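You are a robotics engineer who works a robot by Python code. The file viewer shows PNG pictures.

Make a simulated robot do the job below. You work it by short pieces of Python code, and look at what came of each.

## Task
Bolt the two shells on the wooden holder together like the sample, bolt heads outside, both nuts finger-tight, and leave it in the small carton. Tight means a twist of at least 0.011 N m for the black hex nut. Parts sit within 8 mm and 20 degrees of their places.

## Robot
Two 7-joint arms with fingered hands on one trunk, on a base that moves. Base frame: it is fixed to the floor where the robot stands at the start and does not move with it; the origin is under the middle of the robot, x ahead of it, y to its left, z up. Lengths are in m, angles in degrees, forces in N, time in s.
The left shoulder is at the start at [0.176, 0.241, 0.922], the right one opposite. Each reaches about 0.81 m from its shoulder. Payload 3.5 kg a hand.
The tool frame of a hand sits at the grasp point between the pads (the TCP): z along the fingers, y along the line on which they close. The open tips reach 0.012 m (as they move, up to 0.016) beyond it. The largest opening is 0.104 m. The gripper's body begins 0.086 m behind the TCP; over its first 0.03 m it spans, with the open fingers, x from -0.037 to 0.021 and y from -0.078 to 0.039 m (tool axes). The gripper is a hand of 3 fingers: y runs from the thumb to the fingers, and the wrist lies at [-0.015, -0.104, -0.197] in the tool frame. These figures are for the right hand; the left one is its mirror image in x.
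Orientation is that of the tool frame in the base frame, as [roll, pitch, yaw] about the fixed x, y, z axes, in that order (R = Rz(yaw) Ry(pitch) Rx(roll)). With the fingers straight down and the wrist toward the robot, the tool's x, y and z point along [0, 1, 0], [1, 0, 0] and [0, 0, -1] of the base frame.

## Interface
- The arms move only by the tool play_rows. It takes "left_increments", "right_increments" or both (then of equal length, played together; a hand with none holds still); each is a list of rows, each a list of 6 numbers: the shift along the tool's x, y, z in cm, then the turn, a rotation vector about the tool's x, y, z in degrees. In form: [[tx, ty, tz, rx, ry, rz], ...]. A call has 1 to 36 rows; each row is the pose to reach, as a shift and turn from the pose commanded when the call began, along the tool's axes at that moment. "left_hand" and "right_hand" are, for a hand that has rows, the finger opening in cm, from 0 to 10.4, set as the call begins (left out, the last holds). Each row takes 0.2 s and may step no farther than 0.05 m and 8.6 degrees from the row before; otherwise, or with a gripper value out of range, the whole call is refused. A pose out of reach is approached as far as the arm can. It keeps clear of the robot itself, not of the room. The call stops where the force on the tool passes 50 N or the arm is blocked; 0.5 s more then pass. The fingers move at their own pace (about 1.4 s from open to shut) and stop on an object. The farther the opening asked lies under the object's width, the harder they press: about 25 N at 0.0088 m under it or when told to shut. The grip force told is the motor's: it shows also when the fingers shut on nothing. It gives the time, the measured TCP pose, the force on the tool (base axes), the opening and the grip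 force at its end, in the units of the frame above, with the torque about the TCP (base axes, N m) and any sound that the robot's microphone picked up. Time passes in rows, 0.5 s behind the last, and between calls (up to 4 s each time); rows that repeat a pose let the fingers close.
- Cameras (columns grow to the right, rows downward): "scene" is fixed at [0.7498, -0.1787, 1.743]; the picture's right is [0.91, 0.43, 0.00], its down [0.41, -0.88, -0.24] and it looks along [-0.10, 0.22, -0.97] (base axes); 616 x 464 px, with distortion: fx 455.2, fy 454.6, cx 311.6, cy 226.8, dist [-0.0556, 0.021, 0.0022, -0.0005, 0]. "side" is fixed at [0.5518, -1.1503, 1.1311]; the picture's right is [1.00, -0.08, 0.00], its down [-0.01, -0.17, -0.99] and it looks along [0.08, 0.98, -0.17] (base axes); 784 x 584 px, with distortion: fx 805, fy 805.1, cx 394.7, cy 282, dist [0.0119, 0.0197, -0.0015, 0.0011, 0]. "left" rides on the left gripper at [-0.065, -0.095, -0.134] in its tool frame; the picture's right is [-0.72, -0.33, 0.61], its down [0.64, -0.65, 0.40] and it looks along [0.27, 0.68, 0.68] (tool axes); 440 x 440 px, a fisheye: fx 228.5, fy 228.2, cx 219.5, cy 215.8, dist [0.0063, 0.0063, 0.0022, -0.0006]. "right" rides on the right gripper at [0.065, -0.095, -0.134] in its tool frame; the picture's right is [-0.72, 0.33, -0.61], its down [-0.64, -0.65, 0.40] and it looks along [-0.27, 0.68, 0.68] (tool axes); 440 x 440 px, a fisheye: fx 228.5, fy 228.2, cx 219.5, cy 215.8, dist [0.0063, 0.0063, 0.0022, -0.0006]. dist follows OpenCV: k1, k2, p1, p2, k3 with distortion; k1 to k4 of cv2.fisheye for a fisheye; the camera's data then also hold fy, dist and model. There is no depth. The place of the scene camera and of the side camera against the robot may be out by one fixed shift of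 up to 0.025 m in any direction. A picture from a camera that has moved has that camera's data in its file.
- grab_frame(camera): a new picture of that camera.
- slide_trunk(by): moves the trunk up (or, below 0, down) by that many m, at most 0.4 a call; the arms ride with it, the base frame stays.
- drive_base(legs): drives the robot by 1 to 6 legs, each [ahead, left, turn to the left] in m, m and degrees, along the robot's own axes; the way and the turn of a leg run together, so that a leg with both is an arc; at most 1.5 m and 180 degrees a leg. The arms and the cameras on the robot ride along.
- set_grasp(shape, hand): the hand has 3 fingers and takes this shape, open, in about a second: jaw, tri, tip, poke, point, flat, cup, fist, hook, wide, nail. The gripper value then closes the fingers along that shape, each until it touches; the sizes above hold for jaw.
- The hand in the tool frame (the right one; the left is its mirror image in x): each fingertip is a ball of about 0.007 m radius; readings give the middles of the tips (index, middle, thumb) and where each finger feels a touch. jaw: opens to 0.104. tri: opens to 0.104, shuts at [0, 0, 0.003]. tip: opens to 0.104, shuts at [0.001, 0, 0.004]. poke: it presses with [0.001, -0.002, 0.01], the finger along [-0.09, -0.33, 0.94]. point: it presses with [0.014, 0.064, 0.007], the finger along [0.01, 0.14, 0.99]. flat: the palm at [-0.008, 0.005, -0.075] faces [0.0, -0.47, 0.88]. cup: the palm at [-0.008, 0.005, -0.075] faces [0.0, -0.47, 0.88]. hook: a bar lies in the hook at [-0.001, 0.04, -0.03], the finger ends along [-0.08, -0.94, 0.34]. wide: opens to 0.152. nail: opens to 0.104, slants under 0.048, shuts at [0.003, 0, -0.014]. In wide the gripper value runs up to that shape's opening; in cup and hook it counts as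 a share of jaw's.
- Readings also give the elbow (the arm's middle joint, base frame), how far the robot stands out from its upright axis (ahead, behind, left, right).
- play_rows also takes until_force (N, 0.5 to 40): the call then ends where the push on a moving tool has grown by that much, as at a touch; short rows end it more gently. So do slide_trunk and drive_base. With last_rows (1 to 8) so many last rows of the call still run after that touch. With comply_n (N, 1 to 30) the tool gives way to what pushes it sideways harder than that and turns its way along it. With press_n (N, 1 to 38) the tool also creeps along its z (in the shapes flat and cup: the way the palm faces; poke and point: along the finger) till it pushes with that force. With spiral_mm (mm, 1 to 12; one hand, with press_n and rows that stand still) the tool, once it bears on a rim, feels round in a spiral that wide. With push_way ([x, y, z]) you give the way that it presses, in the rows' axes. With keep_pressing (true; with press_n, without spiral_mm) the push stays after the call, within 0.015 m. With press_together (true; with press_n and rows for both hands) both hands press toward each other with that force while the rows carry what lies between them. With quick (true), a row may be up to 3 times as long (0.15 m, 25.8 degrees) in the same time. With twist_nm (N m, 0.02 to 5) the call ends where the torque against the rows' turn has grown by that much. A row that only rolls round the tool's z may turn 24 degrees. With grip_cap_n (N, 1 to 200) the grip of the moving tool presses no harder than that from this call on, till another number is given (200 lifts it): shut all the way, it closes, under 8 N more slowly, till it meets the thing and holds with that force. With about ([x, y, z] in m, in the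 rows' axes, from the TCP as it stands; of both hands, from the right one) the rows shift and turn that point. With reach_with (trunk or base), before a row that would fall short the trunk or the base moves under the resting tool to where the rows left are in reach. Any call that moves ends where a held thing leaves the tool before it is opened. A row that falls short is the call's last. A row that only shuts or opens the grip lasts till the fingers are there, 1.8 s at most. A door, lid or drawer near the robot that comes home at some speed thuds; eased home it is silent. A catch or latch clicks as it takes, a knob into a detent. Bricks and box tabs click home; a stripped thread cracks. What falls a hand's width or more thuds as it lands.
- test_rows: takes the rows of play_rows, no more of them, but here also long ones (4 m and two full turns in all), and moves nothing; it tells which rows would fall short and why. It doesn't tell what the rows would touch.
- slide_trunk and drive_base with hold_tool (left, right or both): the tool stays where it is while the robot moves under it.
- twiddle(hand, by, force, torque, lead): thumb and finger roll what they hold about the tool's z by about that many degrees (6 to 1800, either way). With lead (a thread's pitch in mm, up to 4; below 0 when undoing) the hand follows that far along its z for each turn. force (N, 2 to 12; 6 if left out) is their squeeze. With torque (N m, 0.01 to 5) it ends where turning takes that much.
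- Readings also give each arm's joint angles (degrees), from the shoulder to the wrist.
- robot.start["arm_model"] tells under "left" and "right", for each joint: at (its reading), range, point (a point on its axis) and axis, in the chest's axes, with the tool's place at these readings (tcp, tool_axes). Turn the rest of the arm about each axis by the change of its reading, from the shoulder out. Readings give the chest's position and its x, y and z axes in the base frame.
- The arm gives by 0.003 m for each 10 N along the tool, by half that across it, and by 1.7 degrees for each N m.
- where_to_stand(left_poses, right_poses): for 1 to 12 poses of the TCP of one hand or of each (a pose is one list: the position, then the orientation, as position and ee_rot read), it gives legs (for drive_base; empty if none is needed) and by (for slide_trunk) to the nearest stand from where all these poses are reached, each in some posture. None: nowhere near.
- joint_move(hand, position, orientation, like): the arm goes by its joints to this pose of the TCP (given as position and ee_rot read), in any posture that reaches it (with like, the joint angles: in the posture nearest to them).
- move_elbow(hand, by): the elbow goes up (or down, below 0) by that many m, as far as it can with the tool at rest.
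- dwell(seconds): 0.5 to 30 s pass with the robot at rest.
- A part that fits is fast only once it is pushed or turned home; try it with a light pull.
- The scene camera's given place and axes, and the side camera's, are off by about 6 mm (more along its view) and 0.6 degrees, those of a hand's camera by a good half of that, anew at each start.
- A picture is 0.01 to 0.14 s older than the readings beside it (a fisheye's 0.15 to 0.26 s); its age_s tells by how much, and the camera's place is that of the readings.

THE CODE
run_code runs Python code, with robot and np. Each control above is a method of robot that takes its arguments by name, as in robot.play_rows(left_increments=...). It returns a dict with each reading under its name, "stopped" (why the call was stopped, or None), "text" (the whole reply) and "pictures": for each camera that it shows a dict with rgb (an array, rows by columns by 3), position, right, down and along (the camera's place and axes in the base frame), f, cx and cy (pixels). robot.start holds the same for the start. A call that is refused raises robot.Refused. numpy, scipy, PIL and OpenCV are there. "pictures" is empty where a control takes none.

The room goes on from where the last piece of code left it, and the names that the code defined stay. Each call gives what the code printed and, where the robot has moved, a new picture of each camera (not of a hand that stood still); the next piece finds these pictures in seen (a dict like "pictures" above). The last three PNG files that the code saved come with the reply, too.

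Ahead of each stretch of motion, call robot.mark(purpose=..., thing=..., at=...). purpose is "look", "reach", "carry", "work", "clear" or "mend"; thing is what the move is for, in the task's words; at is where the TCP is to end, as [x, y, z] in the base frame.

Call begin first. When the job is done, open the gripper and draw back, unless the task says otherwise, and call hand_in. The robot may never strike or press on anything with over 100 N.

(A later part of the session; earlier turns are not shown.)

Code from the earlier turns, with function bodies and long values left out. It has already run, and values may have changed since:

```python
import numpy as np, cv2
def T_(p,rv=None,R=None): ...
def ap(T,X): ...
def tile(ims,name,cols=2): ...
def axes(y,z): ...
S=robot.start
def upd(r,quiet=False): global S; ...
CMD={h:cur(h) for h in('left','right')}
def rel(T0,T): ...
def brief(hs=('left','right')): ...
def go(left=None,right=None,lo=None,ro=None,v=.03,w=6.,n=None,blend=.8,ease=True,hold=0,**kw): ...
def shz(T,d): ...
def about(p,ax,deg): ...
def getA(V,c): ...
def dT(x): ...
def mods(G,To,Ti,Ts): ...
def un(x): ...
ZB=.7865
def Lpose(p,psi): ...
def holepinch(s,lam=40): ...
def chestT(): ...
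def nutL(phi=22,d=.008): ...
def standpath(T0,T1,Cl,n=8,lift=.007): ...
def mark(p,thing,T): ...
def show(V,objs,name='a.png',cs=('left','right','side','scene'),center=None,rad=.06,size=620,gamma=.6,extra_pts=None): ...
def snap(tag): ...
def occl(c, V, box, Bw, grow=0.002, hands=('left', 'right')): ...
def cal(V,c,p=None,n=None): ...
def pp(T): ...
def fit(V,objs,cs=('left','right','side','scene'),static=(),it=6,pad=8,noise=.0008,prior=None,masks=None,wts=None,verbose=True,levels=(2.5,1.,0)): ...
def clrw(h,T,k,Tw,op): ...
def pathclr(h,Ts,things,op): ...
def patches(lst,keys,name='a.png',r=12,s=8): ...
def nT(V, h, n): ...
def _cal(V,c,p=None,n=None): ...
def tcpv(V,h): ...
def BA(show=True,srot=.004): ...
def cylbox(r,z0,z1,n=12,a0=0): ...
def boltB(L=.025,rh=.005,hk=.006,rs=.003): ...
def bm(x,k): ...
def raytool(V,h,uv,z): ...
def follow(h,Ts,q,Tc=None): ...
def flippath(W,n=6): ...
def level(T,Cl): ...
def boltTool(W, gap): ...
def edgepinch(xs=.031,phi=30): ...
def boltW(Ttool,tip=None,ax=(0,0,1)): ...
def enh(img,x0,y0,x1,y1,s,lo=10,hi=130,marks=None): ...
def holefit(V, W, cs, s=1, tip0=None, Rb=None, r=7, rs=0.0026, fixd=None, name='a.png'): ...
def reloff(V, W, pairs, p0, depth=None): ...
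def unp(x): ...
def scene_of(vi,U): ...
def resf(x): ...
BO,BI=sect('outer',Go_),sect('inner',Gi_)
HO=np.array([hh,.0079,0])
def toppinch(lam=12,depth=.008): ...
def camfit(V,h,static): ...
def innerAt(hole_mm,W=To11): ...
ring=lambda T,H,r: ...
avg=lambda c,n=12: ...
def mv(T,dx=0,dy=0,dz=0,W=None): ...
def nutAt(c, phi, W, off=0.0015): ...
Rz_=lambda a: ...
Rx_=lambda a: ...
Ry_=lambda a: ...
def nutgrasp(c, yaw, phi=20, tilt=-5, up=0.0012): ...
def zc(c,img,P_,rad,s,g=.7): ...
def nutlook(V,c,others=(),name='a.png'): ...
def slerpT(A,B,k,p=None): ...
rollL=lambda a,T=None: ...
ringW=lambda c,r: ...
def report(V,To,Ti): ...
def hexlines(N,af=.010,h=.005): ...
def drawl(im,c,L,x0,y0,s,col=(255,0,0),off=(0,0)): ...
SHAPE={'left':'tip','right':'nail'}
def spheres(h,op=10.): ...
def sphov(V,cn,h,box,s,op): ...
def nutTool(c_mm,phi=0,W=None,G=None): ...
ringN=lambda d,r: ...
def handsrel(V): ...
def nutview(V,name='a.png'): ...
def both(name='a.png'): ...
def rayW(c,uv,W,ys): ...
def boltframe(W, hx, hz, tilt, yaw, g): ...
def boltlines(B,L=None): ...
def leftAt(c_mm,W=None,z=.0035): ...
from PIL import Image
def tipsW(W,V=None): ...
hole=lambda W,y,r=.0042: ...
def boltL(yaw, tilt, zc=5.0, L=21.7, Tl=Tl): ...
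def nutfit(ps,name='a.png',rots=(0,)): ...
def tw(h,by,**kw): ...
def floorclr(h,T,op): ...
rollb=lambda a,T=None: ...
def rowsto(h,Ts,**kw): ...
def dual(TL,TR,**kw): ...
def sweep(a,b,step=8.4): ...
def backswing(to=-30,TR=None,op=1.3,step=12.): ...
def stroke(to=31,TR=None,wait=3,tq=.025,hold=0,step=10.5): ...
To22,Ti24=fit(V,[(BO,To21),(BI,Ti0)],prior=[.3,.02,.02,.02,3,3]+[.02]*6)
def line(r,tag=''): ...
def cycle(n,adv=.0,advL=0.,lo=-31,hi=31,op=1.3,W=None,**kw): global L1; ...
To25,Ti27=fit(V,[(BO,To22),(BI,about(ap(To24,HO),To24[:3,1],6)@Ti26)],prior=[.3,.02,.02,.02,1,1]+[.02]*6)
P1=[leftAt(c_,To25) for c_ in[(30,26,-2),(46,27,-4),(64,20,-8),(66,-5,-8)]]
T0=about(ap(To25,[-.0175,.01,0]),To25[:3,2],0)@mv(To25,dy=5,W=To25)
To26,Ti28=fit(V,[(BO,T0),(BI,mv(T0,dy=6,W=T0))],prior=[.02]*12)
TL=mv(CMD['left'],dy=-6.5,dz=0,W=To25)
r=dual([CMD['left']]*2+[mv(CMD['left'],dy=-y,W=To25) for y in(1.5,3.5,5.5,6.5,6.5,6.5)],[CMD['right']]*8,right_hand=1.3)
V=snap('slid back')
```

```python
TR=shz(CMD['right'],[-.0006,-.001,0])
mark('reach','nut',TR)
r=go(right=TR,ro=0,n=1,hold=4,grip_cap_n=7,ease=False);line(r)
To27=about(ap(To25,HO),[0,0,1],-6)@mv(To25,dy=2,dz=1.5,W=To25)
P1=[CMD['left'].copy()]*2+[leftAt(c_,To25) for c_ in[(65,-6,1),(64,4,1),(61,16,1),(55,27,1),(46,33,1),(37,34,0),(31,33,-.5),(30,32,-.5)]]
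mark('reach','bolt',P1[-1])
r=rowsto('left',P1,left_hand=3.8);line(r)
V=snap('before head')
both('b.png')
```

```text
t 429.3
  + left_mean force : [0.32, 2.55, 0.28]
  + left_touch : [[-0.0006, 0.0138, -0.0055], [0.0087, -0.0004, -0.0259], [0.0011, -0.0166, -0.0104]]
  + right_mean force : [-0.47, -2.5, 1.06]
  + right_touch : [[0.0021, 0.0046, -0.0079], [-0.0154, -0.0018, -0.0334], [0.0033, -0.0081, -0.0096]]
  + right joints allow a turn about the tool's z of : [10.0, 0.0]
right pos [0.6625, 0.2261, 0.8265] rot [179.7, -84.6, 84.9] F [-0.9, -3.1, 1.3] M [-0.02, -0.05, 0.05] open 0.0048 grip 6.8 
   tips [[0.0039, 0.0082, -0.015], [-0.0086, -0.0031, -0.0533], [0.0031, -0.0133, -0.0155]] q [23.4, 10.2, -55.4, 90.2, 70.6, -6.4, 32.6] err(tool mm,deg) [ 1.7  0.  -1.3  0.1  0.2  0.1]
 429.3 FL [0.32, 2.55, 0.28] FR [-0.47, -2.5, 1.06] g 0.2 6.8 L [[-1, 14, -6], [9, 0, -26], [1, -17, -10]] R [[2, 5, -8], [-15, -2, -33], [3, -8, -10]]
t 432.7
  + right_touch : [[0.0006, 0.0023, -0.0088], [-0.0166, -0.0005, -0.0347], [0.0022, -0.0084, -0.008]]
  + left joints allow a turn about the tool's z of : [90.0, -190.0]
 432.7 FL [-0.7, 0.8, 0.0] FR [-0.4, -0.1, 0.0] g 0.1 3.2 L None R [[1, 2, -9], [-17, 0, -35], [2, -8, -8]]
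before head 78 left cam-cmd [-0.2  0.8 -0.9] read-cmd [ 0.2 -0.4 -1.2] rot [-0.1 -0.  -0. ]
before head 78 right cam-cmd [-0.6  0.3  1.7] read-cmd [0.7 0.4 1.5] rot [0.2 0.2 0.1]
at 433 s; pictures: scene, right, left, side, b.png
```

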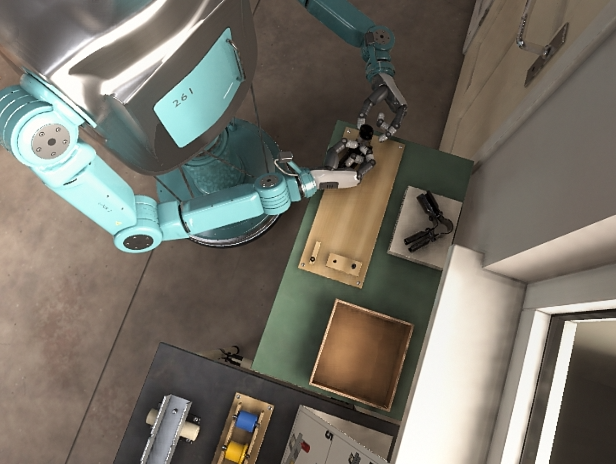

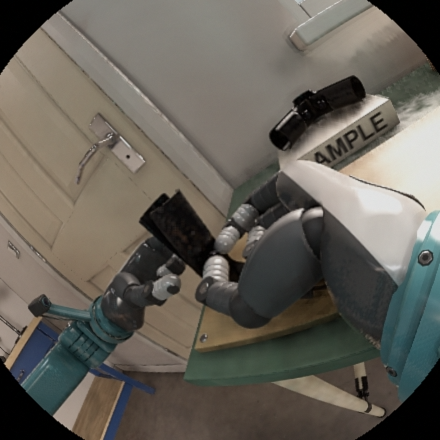

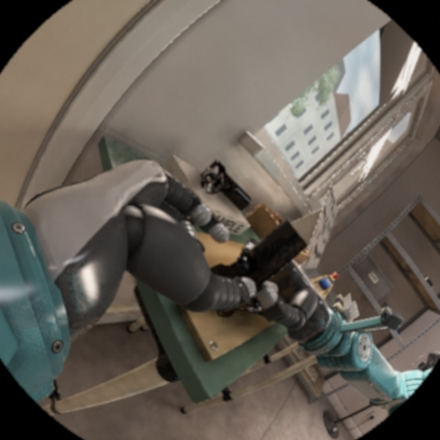

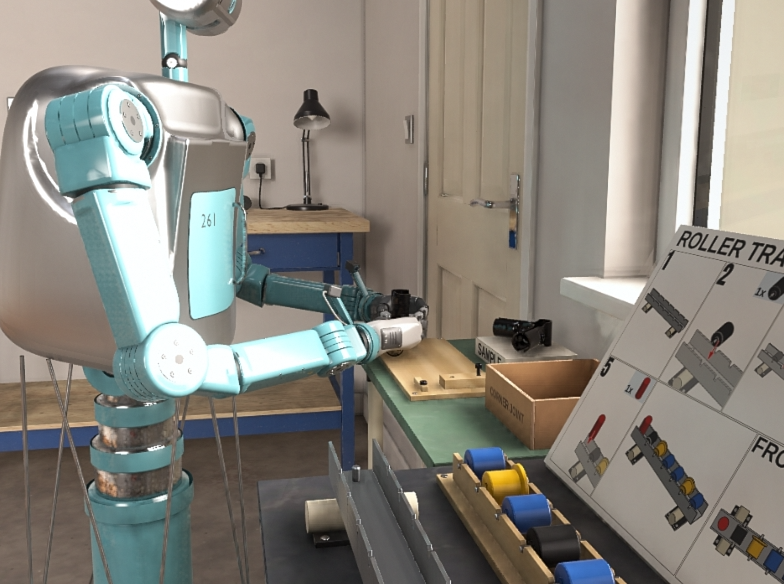

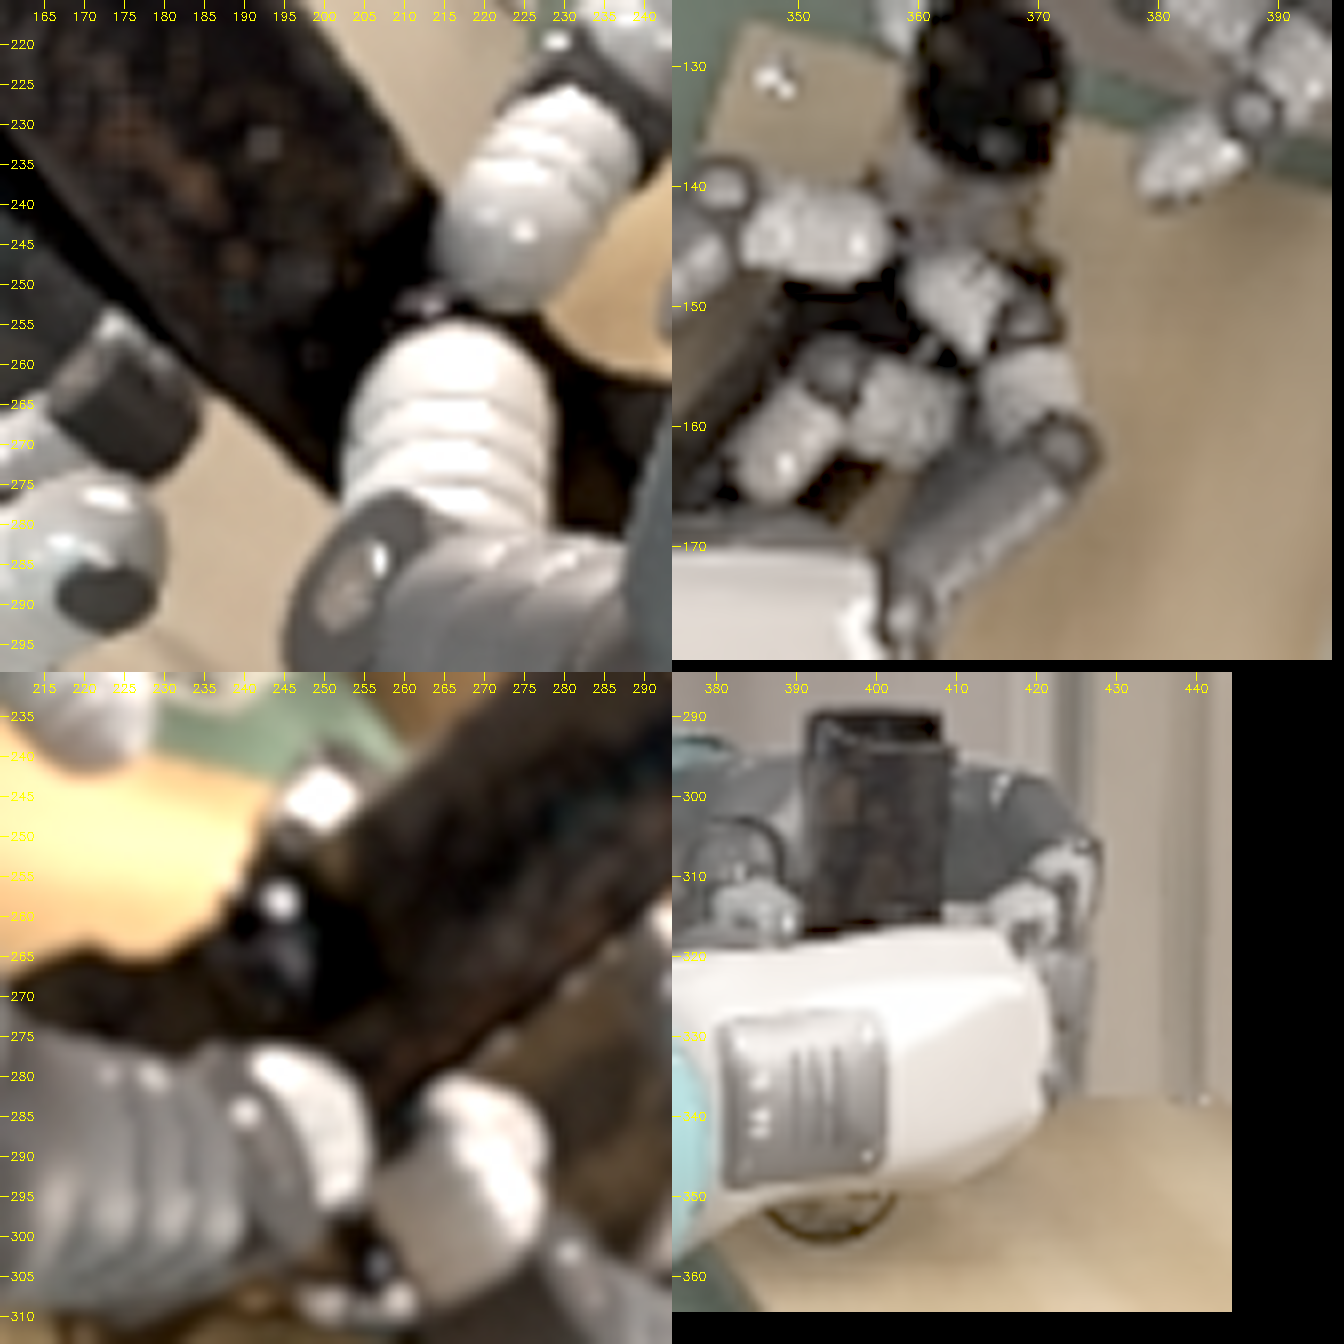

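```python
To28,Ti29=fit(V,[(BO,To27),(BI,mv(To27,dy=4,dx=-1,W=To27))],prior=[.3,.02,.02,.02,1,1]+[.02]*6);report(V,To28,Ti29);print(np.round(rel(To25,To28),2))
c=cal(V,'left');Tl=tcpv(V,'left');Tr=tcpv(V,'right');imL=avg('left',30)
nutw=ap(Tr,np.array([1.8,-2.8,-6.8])/1000);print('nut in To28',(ap(np.linalg.inv(To28),nutw)*1000).round(1))
print(rayW(c,(240.7,263),To28,[14,16,18,20,22]))
ims=[]
for p in[(29,15,0),(30,17,0),(28.5,13,0)]:
    hp=ap(To28,np.array(p)/1000);z=nutw-hp;d=np.linalg.norm(z);z/=d
    B=T_(hp+.003*z,R=axes(To22[:3,2],z));print('L',d*1000-5.5,'head in left',(ap(np.linalg.inv(Tl),hp)*1000).round(1))
    ims.append(drawl(drawl(enh(imL,226,246,262,282,17,0,70),c,boltlines(B),226,246,17),c,[hole(To28,.0089)],226,246,17,(0,255,0)))
ims.append(enh(imL,226,246,262,282,17,0,70))
tile(ims,'a.png',2)
show(V,[ap(To28,BO),ap(Ti29,BI)],'b.png')
```

```text
fit 194.1 moved [-0.5  2.4 -1.5  3.9  0.   0.1 -2.7  3.5  5.3  2.  10.4 -0.9] cam offs [ 2.6  0.   0.9 -1.3  0.1 -0.9]
inner rel [-0.2  0.6  1.1 -2.1 11.9 -1.6] hole [25.8 -1.9  5.6] outer vs To14 [-0.01  1.36  1.62 -2.28  0.08  0.04]
left tips in outer [[30.6, 28.8, -30.2], [29.5, 28.5, 22.5]] in inner [[39.9, 24.8, -33.0], [27.9, 22.4, 18.3]]
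right tips in outer [[27.1, -13.1, -7.2], [25.3, -14.7, 14.2]] in inner [[33.0, -18.0, -12.6], [26.9, -20.5, 7.9]]
tip [30.7  1.3 -5.2] nut [25.7 -8.7  2.8]
[-0.05  0.44  0.13 -1.54 -0.04  0.16]
nut in To28 [24.3 -5.9  4.3]
[[29.6, 14.0, -5.1], [30.5, 16.0, -3.8], [31.3, 18.0, -2.5], [32.1, 20.0, -1.1], [33.0, 22.0, 0.2]]
L 16.4042781678705 head in left [ 1.5 -4.4 17.1]
L 18.542531237151653 head in left [ 0.5 -4.4 15.1]
L 14.38838421487889 head in left [ 2.  -4.5 19.1]
at 433 s; pictures: a.png, b.png
```

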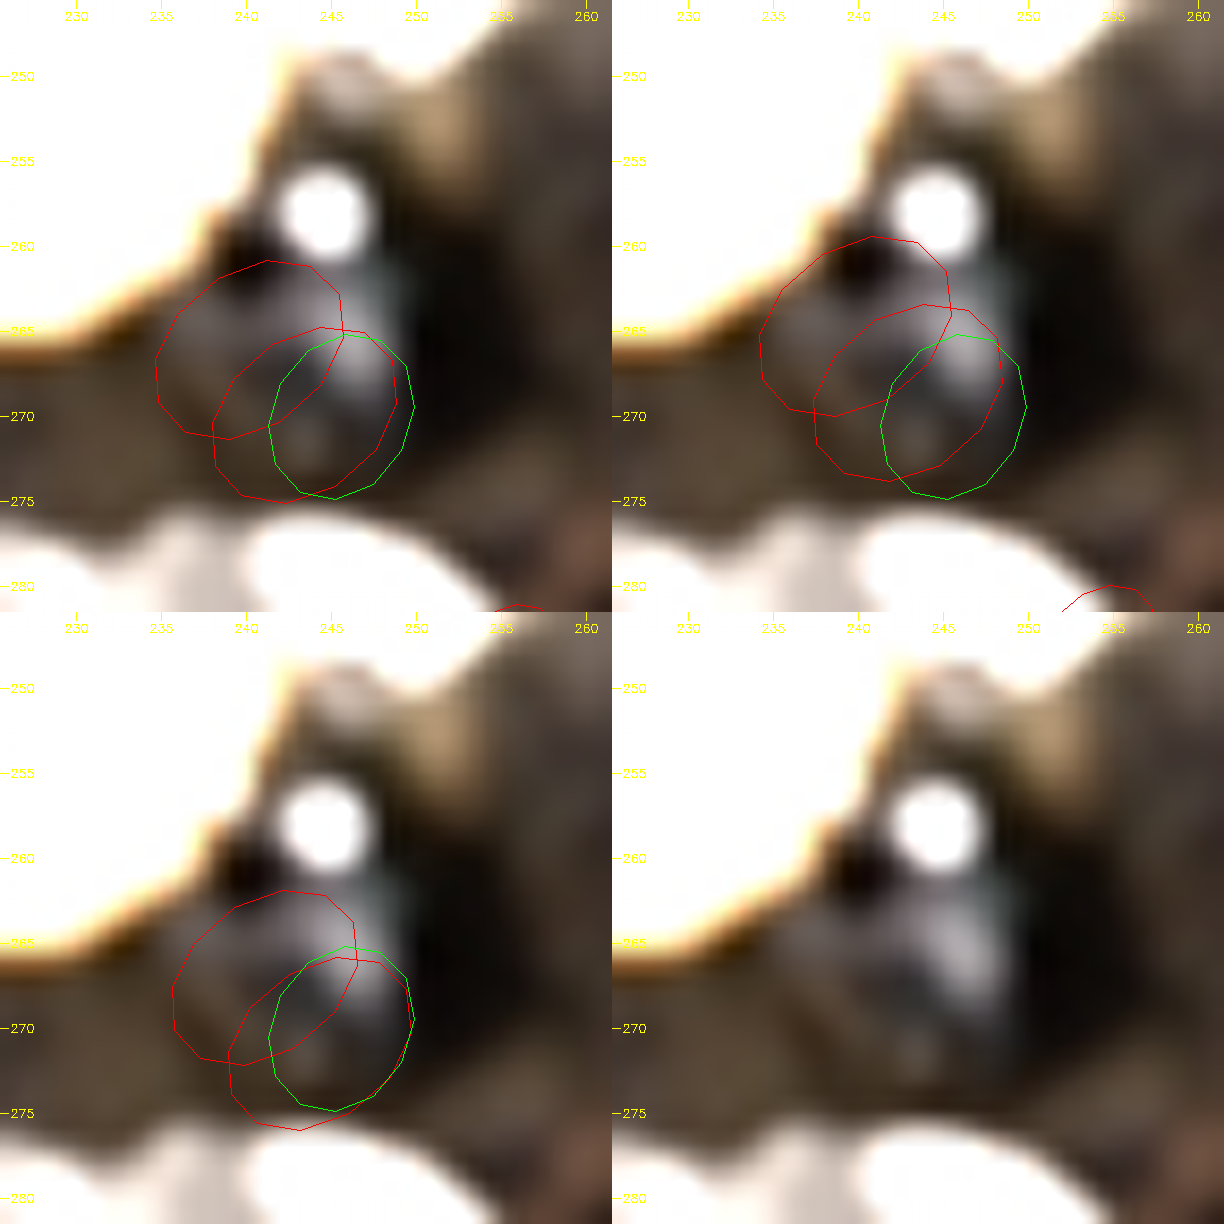

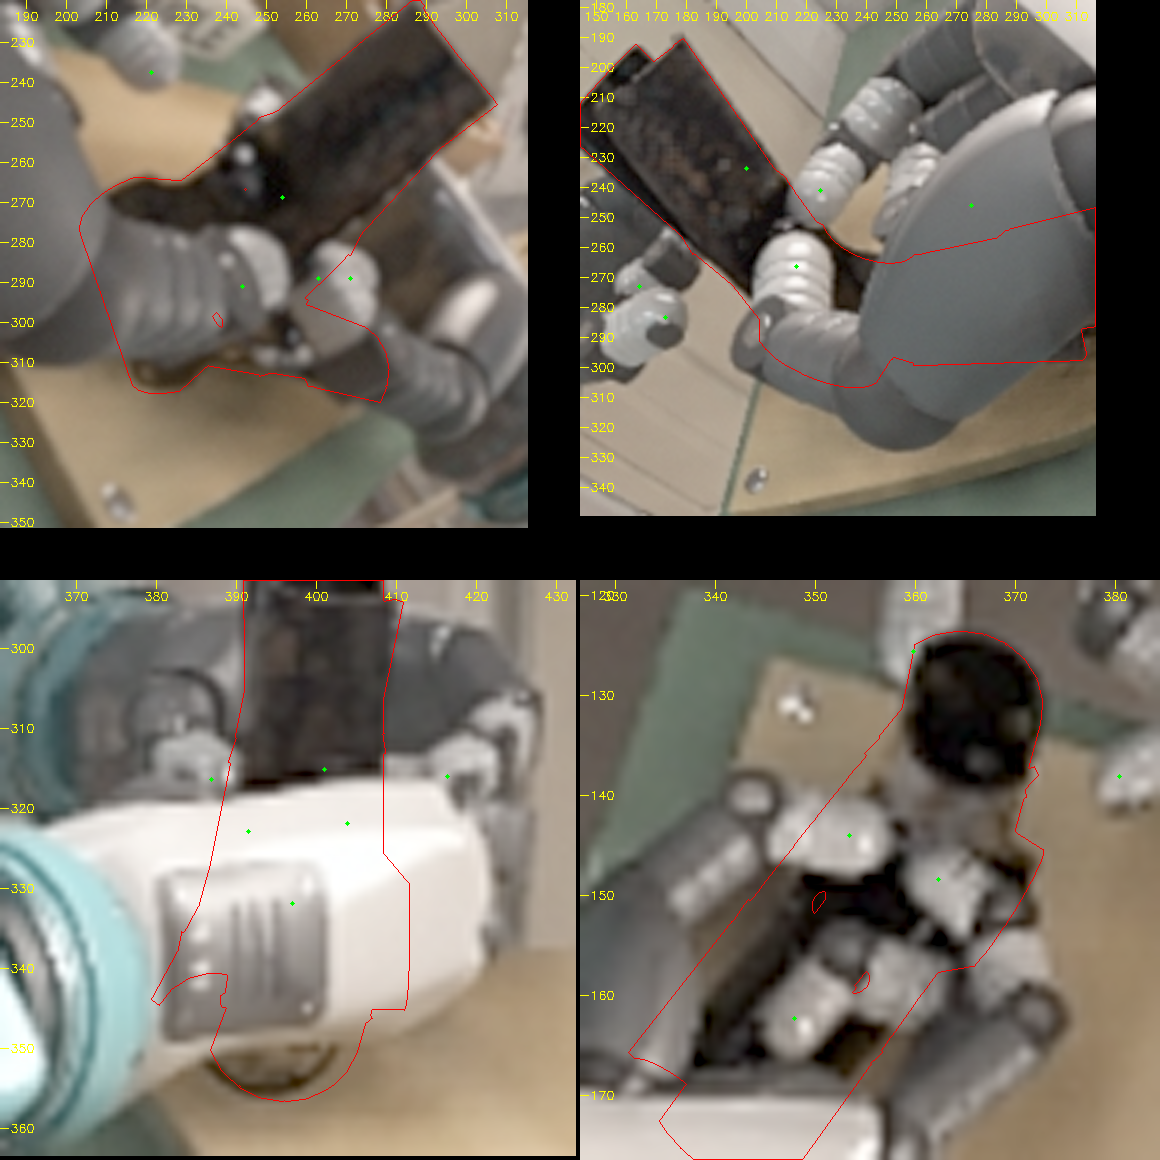

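```python
NL=np.array([-.003,-.0015,-.0085])   # head centre in the left nail pinch
def leftN(c_mm,W,R=None):
    R=W[:3,:3]@axes([0,0,-1],[0,-1,0]) if R is None else R
    return T_(ap(W,np.array(c_mm)/1000)-R@NL,R=R)
TL=leftN((29.6,23,-1.5),To28)
mark('reach','bolt',leftN((29.6,15.3,-1.5),To28))
r=upd(robot.set_grasp(shape='nail',hand='left'),True);SHAPE['left']='nail';print(r['t'],r['stopped'],S['left_fingertips'],S['left_opening']);line(r)
print(np.round(rel(CMD['left'],TL),2))
TR=mv(CMD['right'],dx=1.3,dz=-1.8,W=To28)
r=go(left=TL,right=TR,lo=1.45,n=5,hold=2);line(r)
V=snap('left nail before head')
both('b.png')
```

```text
433.6 None [[-0.0001, 0.0546, 0.0046], [0.0092, -0.0035, -0.0465], [0.0008, -0.0585, 0.0017]] 0.0943
 433.6 FL [0.9, -0.1, -0.6] FR [-0.2, -0.3, 0.3] g 0.0 3.2 L None R [[2, 3, -8], None, [2, -8, -8]]
[ 0.4   0.08  1.66  1.54 -0.16  0.04]
t 435.6
  + left_mean force : [0.06, 0.13, 0.01]
  + right_mean force : [-0.45, -0.57, -0.5]
  + right_touch : [[0.0014, 0.0028, -0.008], None, [-0.0001, -0.0073, -0.0072]]
  + left joints allow a turn about the tool's z of : [90.0, -190.0]
  + right joints allow a turn about the tool's z of : [10.0, 0.0]
left pos [0.6681, 0.2414, 0.8294] rot [129.6, 89.4, 30.3] F [0.4, -0.1, -0.1] M [-0.02, 0.0, 0.01] open 0.017 grip 3.5 
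   tips [[-0.0032, 0.0144, -0.0133], [0.0085, -0.0043, -0.0477], [-0.0023, -0.0165, -0.0149]] q [-5.6, 25.1, 0.7, 98.6, 121.2, -48.0, -10.6] err(tool mm,deg) [ 1.   0.1 -1.1 -0.2  0.   0.2]
right pos [0.6617, 0.2271, 0.828] rot [179.7, -84.6, 84.9] F [-0.7, -0.3, 0.0] M [0.04, -0.01, -0.04] open 0.0044 grip 3.5 
   tips [[0.0043, 0.007, -0.0135], [-0.0085, -0.0035, -0.0541], [0.002, -0.0133, -0.0149]] q [23.0, 9.9, -54.8, 90.3, 70.0, -7.0, 32.7] err(tool mm,deg) [ 2.  -2.7 -0.3  0.1  0.2  0.1]
 435.6 FL [0.06, 0.13, 0.01] FR [-0.45, -0.57, -0.5] g 3.5 3.5 L None R [[1, 3, -8], None, [0, -7, -7]]
left nail before head 79 left cam-cmd [ 1.9  1.4 -0. ] read-cmd [ 0.3  1.  -1. ] rot [-0.2  0.1  0.1]
left nail before head 79 right cam-cmd [-1.8  0.7  0.9] read-cmd [-2.7  0.1  2. ] rot [0.1 0.2 0. ]
at 436 s; pictures: scene, left, side, b.png
```

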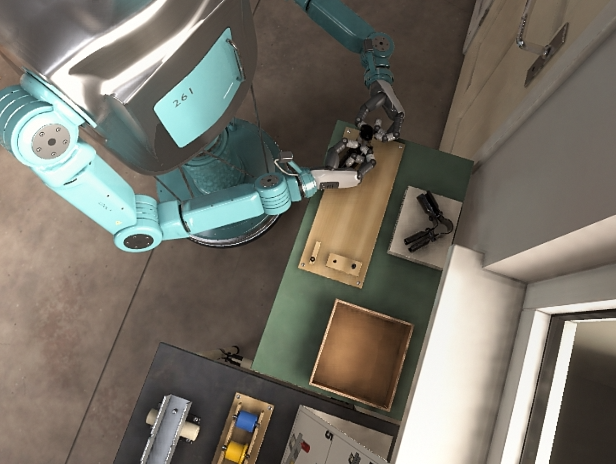

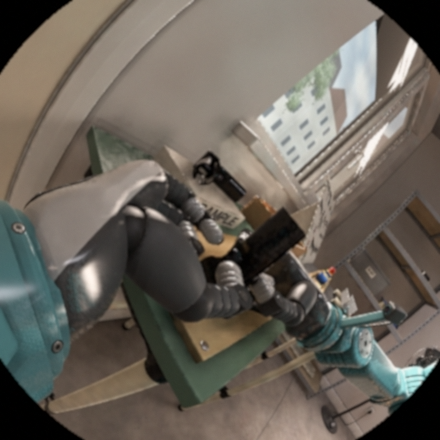

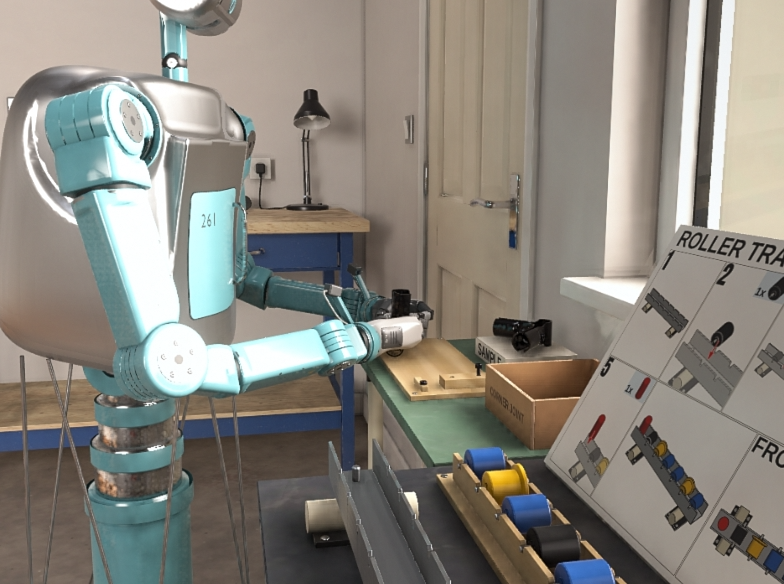

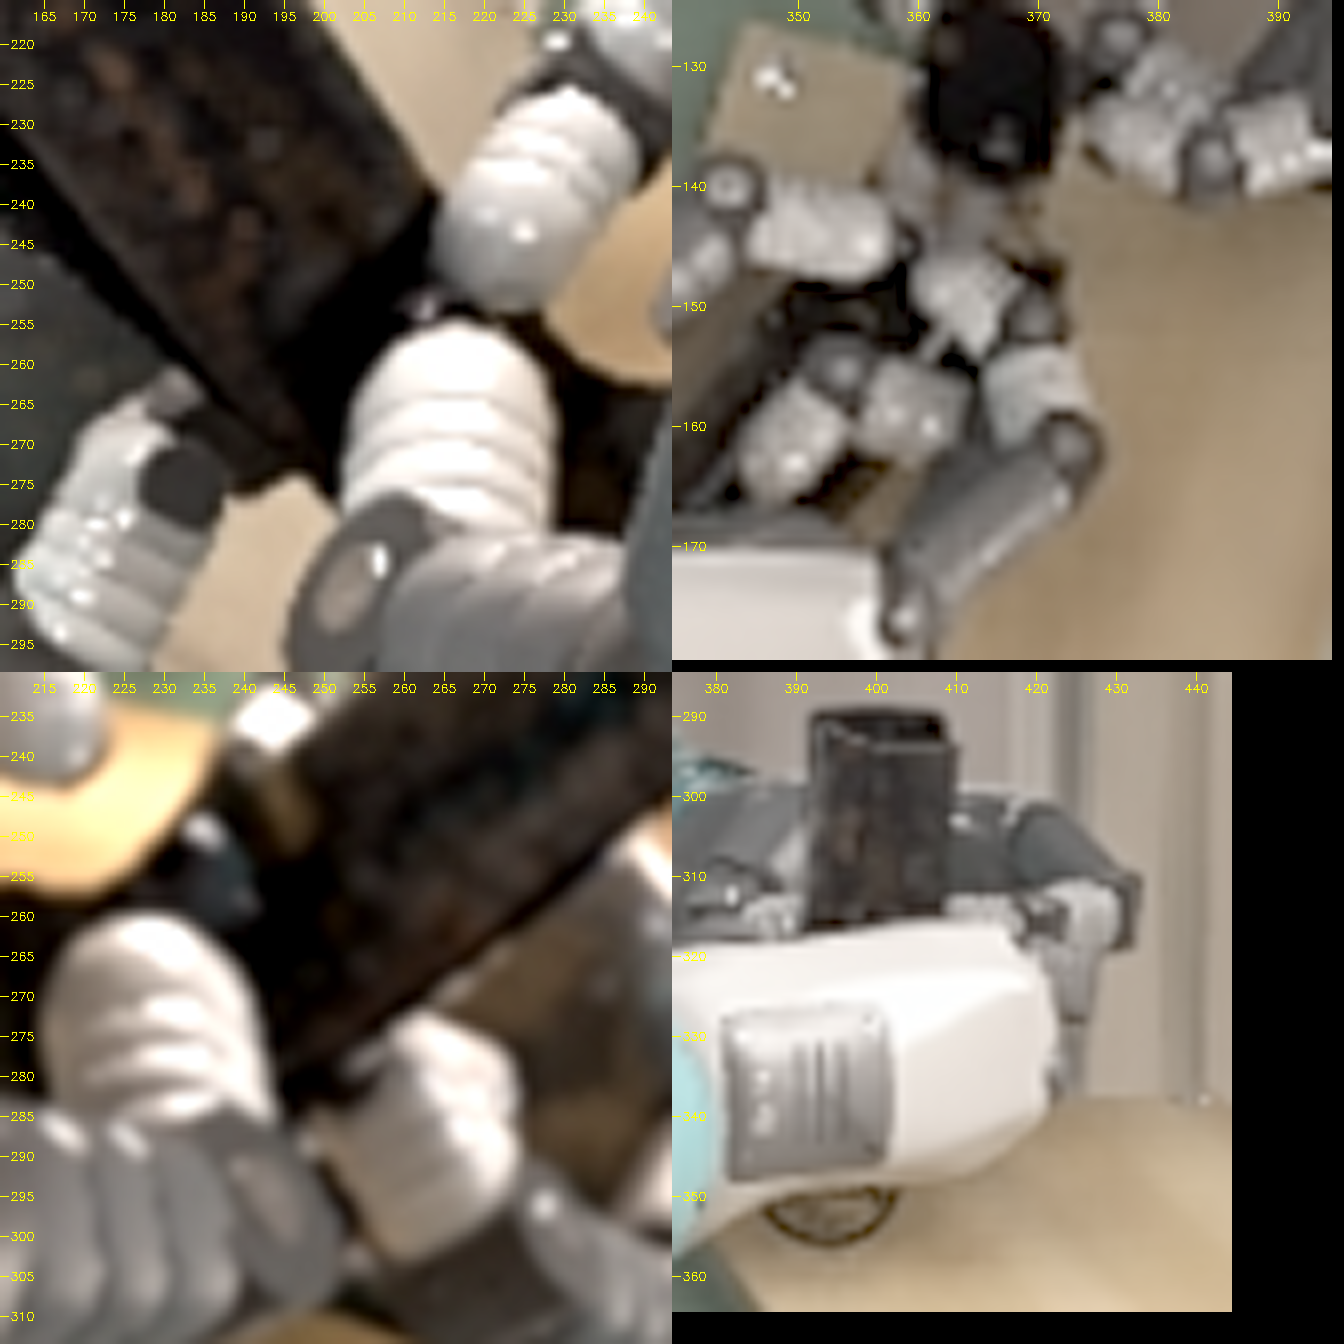

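```python
print(S['left_fingertips'])
To29,Ti30=fit(V,[(BO,To28),(BI,mv(To28,dy=4,dx=-1,W=To28))],prior=[.3,.05,.05,.05,1,1]+[.05]*6);print(np.round(rel(To28,To29),2))
c=cal(V,'left');cR=cal(V,'right');Tl=tcpv(V,'left');Tr=tcpv(V,'right');imL=avg('left',30);imR=avg('right',20)
nutw=ap(Tr,np.array([1.,-2.3,-6.])/1000);print('nut in To29',(ap(np.linalg.inv(To29),nutw)*1000).round(1))
print(rayW(c,(231,253),To29,[16,18,20,22]))
ims=[]
for p in[(30.5,15.3,-2),(31,17,-1)]:
    hp=ap(To29,np.array(p)/1000);z=nutw-hp;d=np.linalg.norm(z);z/=d
    B=T_(hp+.003*z,R=axes(To22[:3,2],z));print('L',d*1000-5.5,'head in left',(ap(np.linalg.inv(Tl),hp)*1000).round(1))
    ims.append(drawl(drawl(enh(imL,216,238,252,274,14,0,70),c,boltlines(B),216,238,14),c,[hole(To29,.0089)],216,238,14,(0,255,0)))
    ims.append(drawl(enh(imR,172,252,208,288,14,0,110),cR,boltlines(B),172,252,14))
ims+=[enh(imL,216,238,252,274,14,0,70),enh(imR,172,252,208,288,14,0,70)]
tile([ims[i] for i in(0,2,4,1,3,5)],'a.png',3)
```

```text
[[-0.0032, 0.0144, -0.0133], [0.0085, -0.0043, -0.0477], [-0.0023, -0.0165, -0.0149]]
fit 171.3 moved [ 0.  -0.3 -0.9 -0.2 -0.  -0.  -2.8 -1.2  6.2 -1.8  8.6 -1.8] cam offs [ 0.4 -0.1 -0.  -0.   0.2 -0.4]
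[ 0.   -0.02 -0.09 -0.2  -0.01 -0.04]
nut in To29 [24.3 -4.6  3. ]
[[29.3, 16.0, -6.1], [30.2, 18.0, -4.7], [31.1, 20.0, -3.2], [31.9, 22.0, -1.8]]
L 15.884473925765981 head in left [-4.  -2.1  1.1]
L 17.41650794843012 head in left [-4.5 -3.1 -0.6]
at 436 s; pictures: a.png
```

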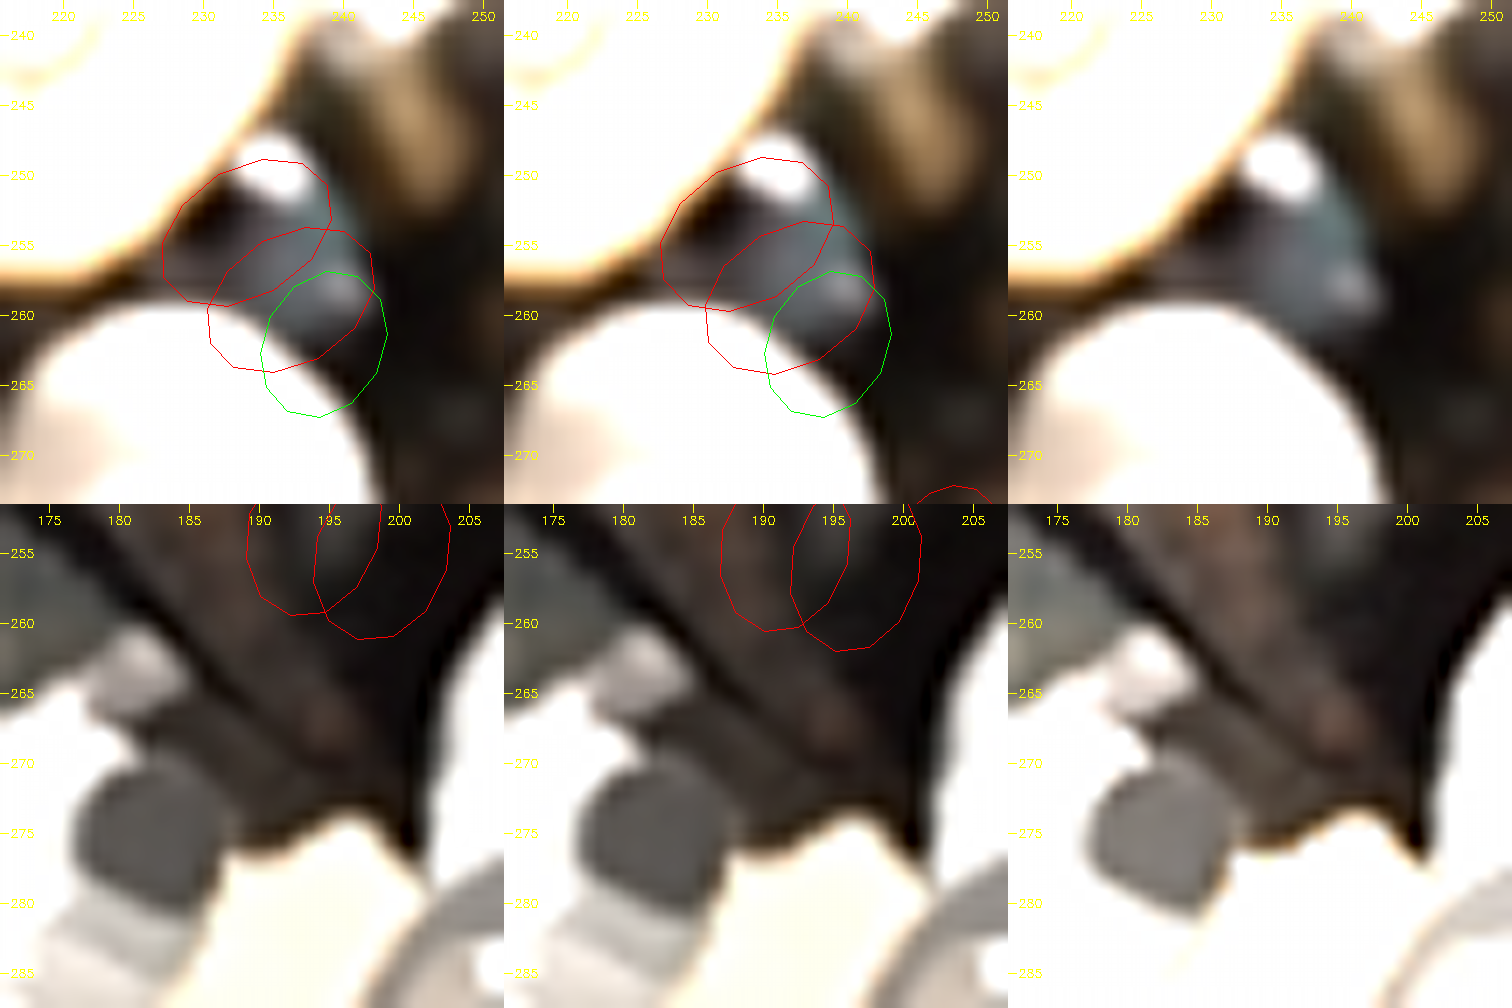

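```python
TL=shz(CMD['left'],[-.0014,0,.0088])
r=go(left=TL,n=4,until_force=3);line(r)
r=go(left=CMD['left'].copy(),lo=0,n=1,hold=4,grip_cap_n=8,ease=False);line(r)
both('b.png')
```

```text
t 436.8
  + right_touch : [[0.0013, 0.0029, -0.0076], None, [-0.0005, -0.0082, -0.0073]]
  + left joints allow a turn about the tool's z of : [90.0, -190.0]
left pos [0.6664, 0.2322, 0.8319] rot [129.6, 89.4, 30.3] F [-0.6, 0.3, 0.0] M [0.01, 0.01, -0.02] open 0.0153 grip 0.0 
   tips [[-0.0025, 0.0155, -0.0141], [0.0094, -0.0039, -0.0476], [-0.0033, -0.0144, -0.0157]] q [-5.7, 24.6, -0.1, 99.6, 120.3, -46.8, -10.2] err(tool mm,deg) [-0.1 -0.1 -0.5 -0.2  0.   0.2]
 436.8 FL [-0.6, 0.3, 0.0] FR [-0.4, 0.3, -0.6] g 0.0 3.2 L None R [[1, 3, -8], None, [0, -8, -7]]
t 438.6
  + left_mean force : [0.04, 0.88, 0.21]
  + left_touch : [[-0.0033, 0.0035, -0.0096], None, [-0.0028, -0.0063, -0.0096]]
  + right_mean force : [-0.34, -0.85, -0.83]
  + right_touch : [[0.0006, 0.0045, -0.0071], None, [-0.0006, -0.0082, -0.0076]]
  + left joints allow a turn about the tool's z of : [90.0, -190.0]
left pos [0.667, 0.2323, 0.8306] rot [129.6, 89.4, 30.3] F [-0.1, 2.2, -1.3] M [0.0, -0.02, 0.01] open 0.0058 grip 7.7 
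   tips [[-0.0046, 0.0079, -0.0137], [0.0089, -0.0046, -0.0565], [-0.0028, -0.0119, -0.0166]] q [-5.8, 24.6, -0.1, 99.6, 120.3, -46.9, -10.2] err(tool mm,deg) [ 1.2  0.5 -0.7 -0.2  0.   0.2]
 438.6 FL [0.04, 0.88, 0.21] FR [-0.34, -0.85, -0.83] g 7.7 3.2 L [[-3, 4, -10], None, [-3, -6, -10]] R [[1, 4, -7], None, [-1, -8, -8]]
at 439 s; pictures: scene, left, side, b.png
```

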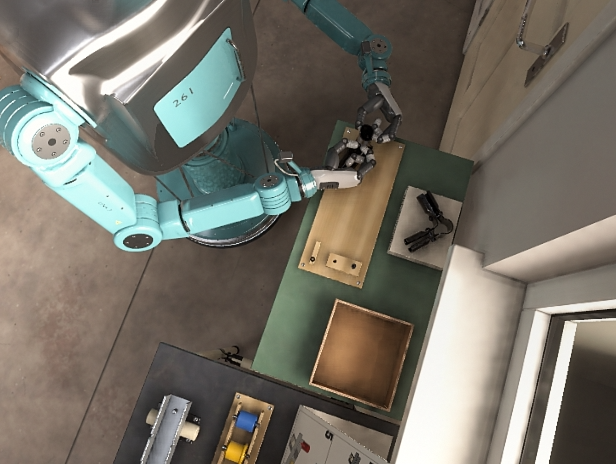

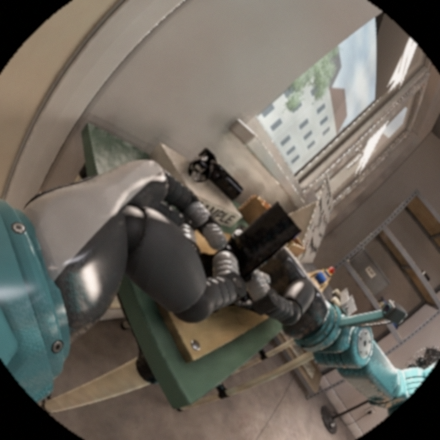

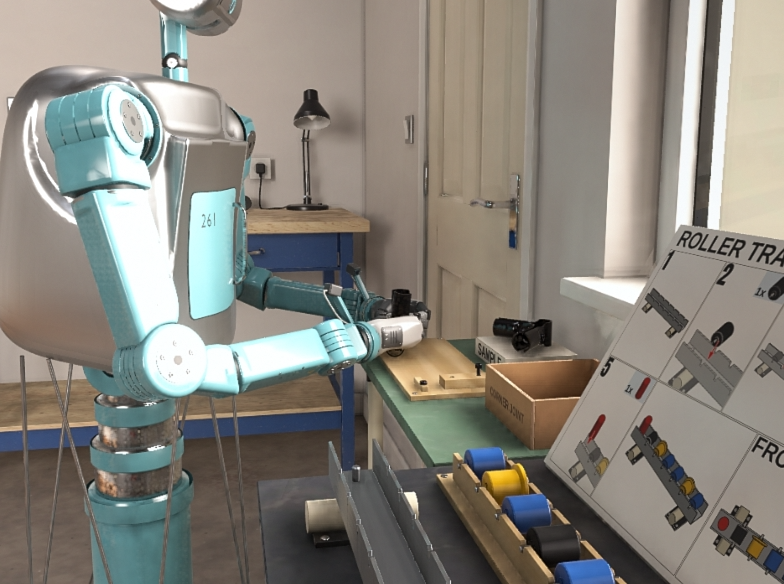

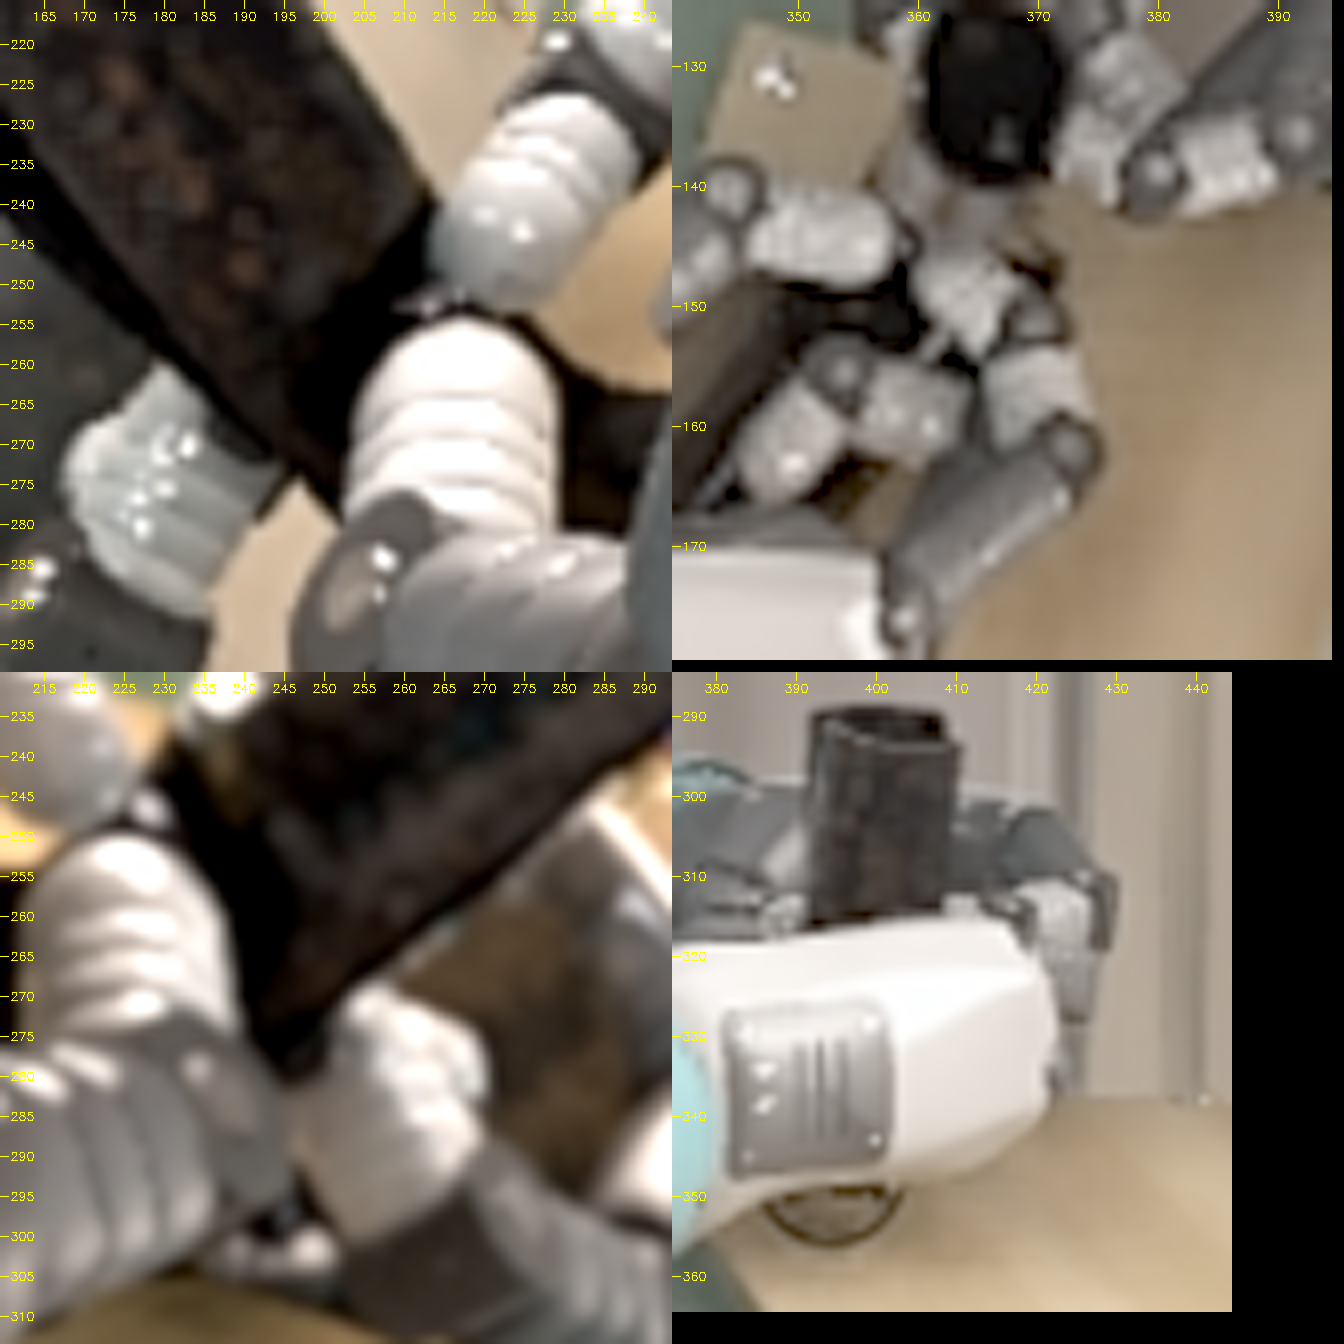

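```python
TL=mv(CMD['left'],dx=-2.2,dz=2.2,dy=-1.5,W=To29);TR=mv(CMD['right'],dy=-.8,dx=-.8,W=To29)
mark('work','bolt',TL)
r=go(left=TL,right=TR,n=3,ease=False);line(r)
r=go(right=CMD['right'].copy(),ro=1.25,n=1,hold=2,ease=False);line(r)
V=snap('levelled')
both('b.png');nutfit([(2,-2,-7,60),(2,-2,-9,60),(0,-2,-7,60)])
```

```text
t 439.7
  + left_touch : [[-0.0041, 0.003, -0.0098], None, [-0.0042, -0.0068, -0.0117]]
  + right_touch : [[0.0009, 0.0029, -0.0084], None, [0.0006, -0.0084, -0.008]]
  + left joints allow a turn about the tool's z of : [90.0, -190.0]
  + right joints allow a turn about the tool's z of : [10.0, 0.0]
left pos [0.6642, 0.2328, 0.8295] rot [124.2, 89.3, 24.8] F [1.8, 1.6, 2.0] M [-0.02, 0.0, -0.02] open 0.0058 grip 8.1 
   tips [[-0.0046, 0.0079, -0.0137], [0.0087, -0.0016, -0.0592], [-0.0028, -0.0119, -0.0166]] q [-6.0, 24.2, -0.1, 99.5, 120.4, -47.0, -10.7] err(tool mm,deg) [ 0.1 -0.1 -2.2 -0.1  0.1  0.3]
right pos [0.663, 0.2242, 0.8265] rot [179.7, -84.6, 84.9] F [-1.5, -2.4, -0.5] M [0.0, -0.02, 0.0] open 0.0041 grip 4.5 
   tips [[0.0038, 0.0071, -0.0125], [-0.0086, -0.0024, -0.0571], [0.0037, -0.0125, -0.0146]] q [23.5, 10.3, -55.2, 90.3, 70.6, -6.6, 32.7] err(tool mm,deg) [ 1.1 -1.  -2.2  0.1  0.2  0.1]
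 439.7 FL [1.8, 1.6, 2.0] FR [-1.5, -2.4, -0.5] g 8.1 4.5 L [[-4, 3, -10], None, [-4, -7, -12]] R [[1, 3, -8], None, [1, -8, -8]]
t 441.2
  + left_mean force : [0.95, 0.85, 0.95]
  + left_touch : [[-0.0048, 0.0042, -0.0101], None, [-0.005, -0.006, -0.0092]]
  + right_mean force : [-0.63, -1.0, -0.07]
  + right joints allow a turn about the tool's z of : [10.0, 0.0]
right pos [0.6631, 0.2245, 0.8263] rot [179.7, -84.6, 84.9] F [-0.1, -0.3, 0.5] M [0.0, -0.04, -0.01] open 0.0118 grip 0.1 
   tips [[0.0026, 0.012, -0.0129], [-0.0086, -0.0024, -0.0571], [0.0031, -0.0146, -0.0149]] q [23.4, 10.2, -55.2, 90.2, 70.5, -6.7, 32.7] err(tool mm,deg) [ 0.9 -1.  -1.9  0.1  0.2  0.1]
 441.2 FL [0.95, 0.85, 0.95] FR [-0.63, -1.0, -0.07] g 3.5 0.1 L [[-5, 4, -10], None, [-5, -6, -9]] R None
levelled 80 left cam-cmd [-1.   1.7 -1.6] read-cmd [-1.8  0.6 -0.9] rot [-0.  -0.   0.1]
levelled 80 right cam-cmd [-0.2 -0.2  3.1] read-cmd [-1.1 -1.7  1.1] rot [0.1 0.2 0.1]
at 441 s; pictures: scene, right, side, b.png, a.png
```

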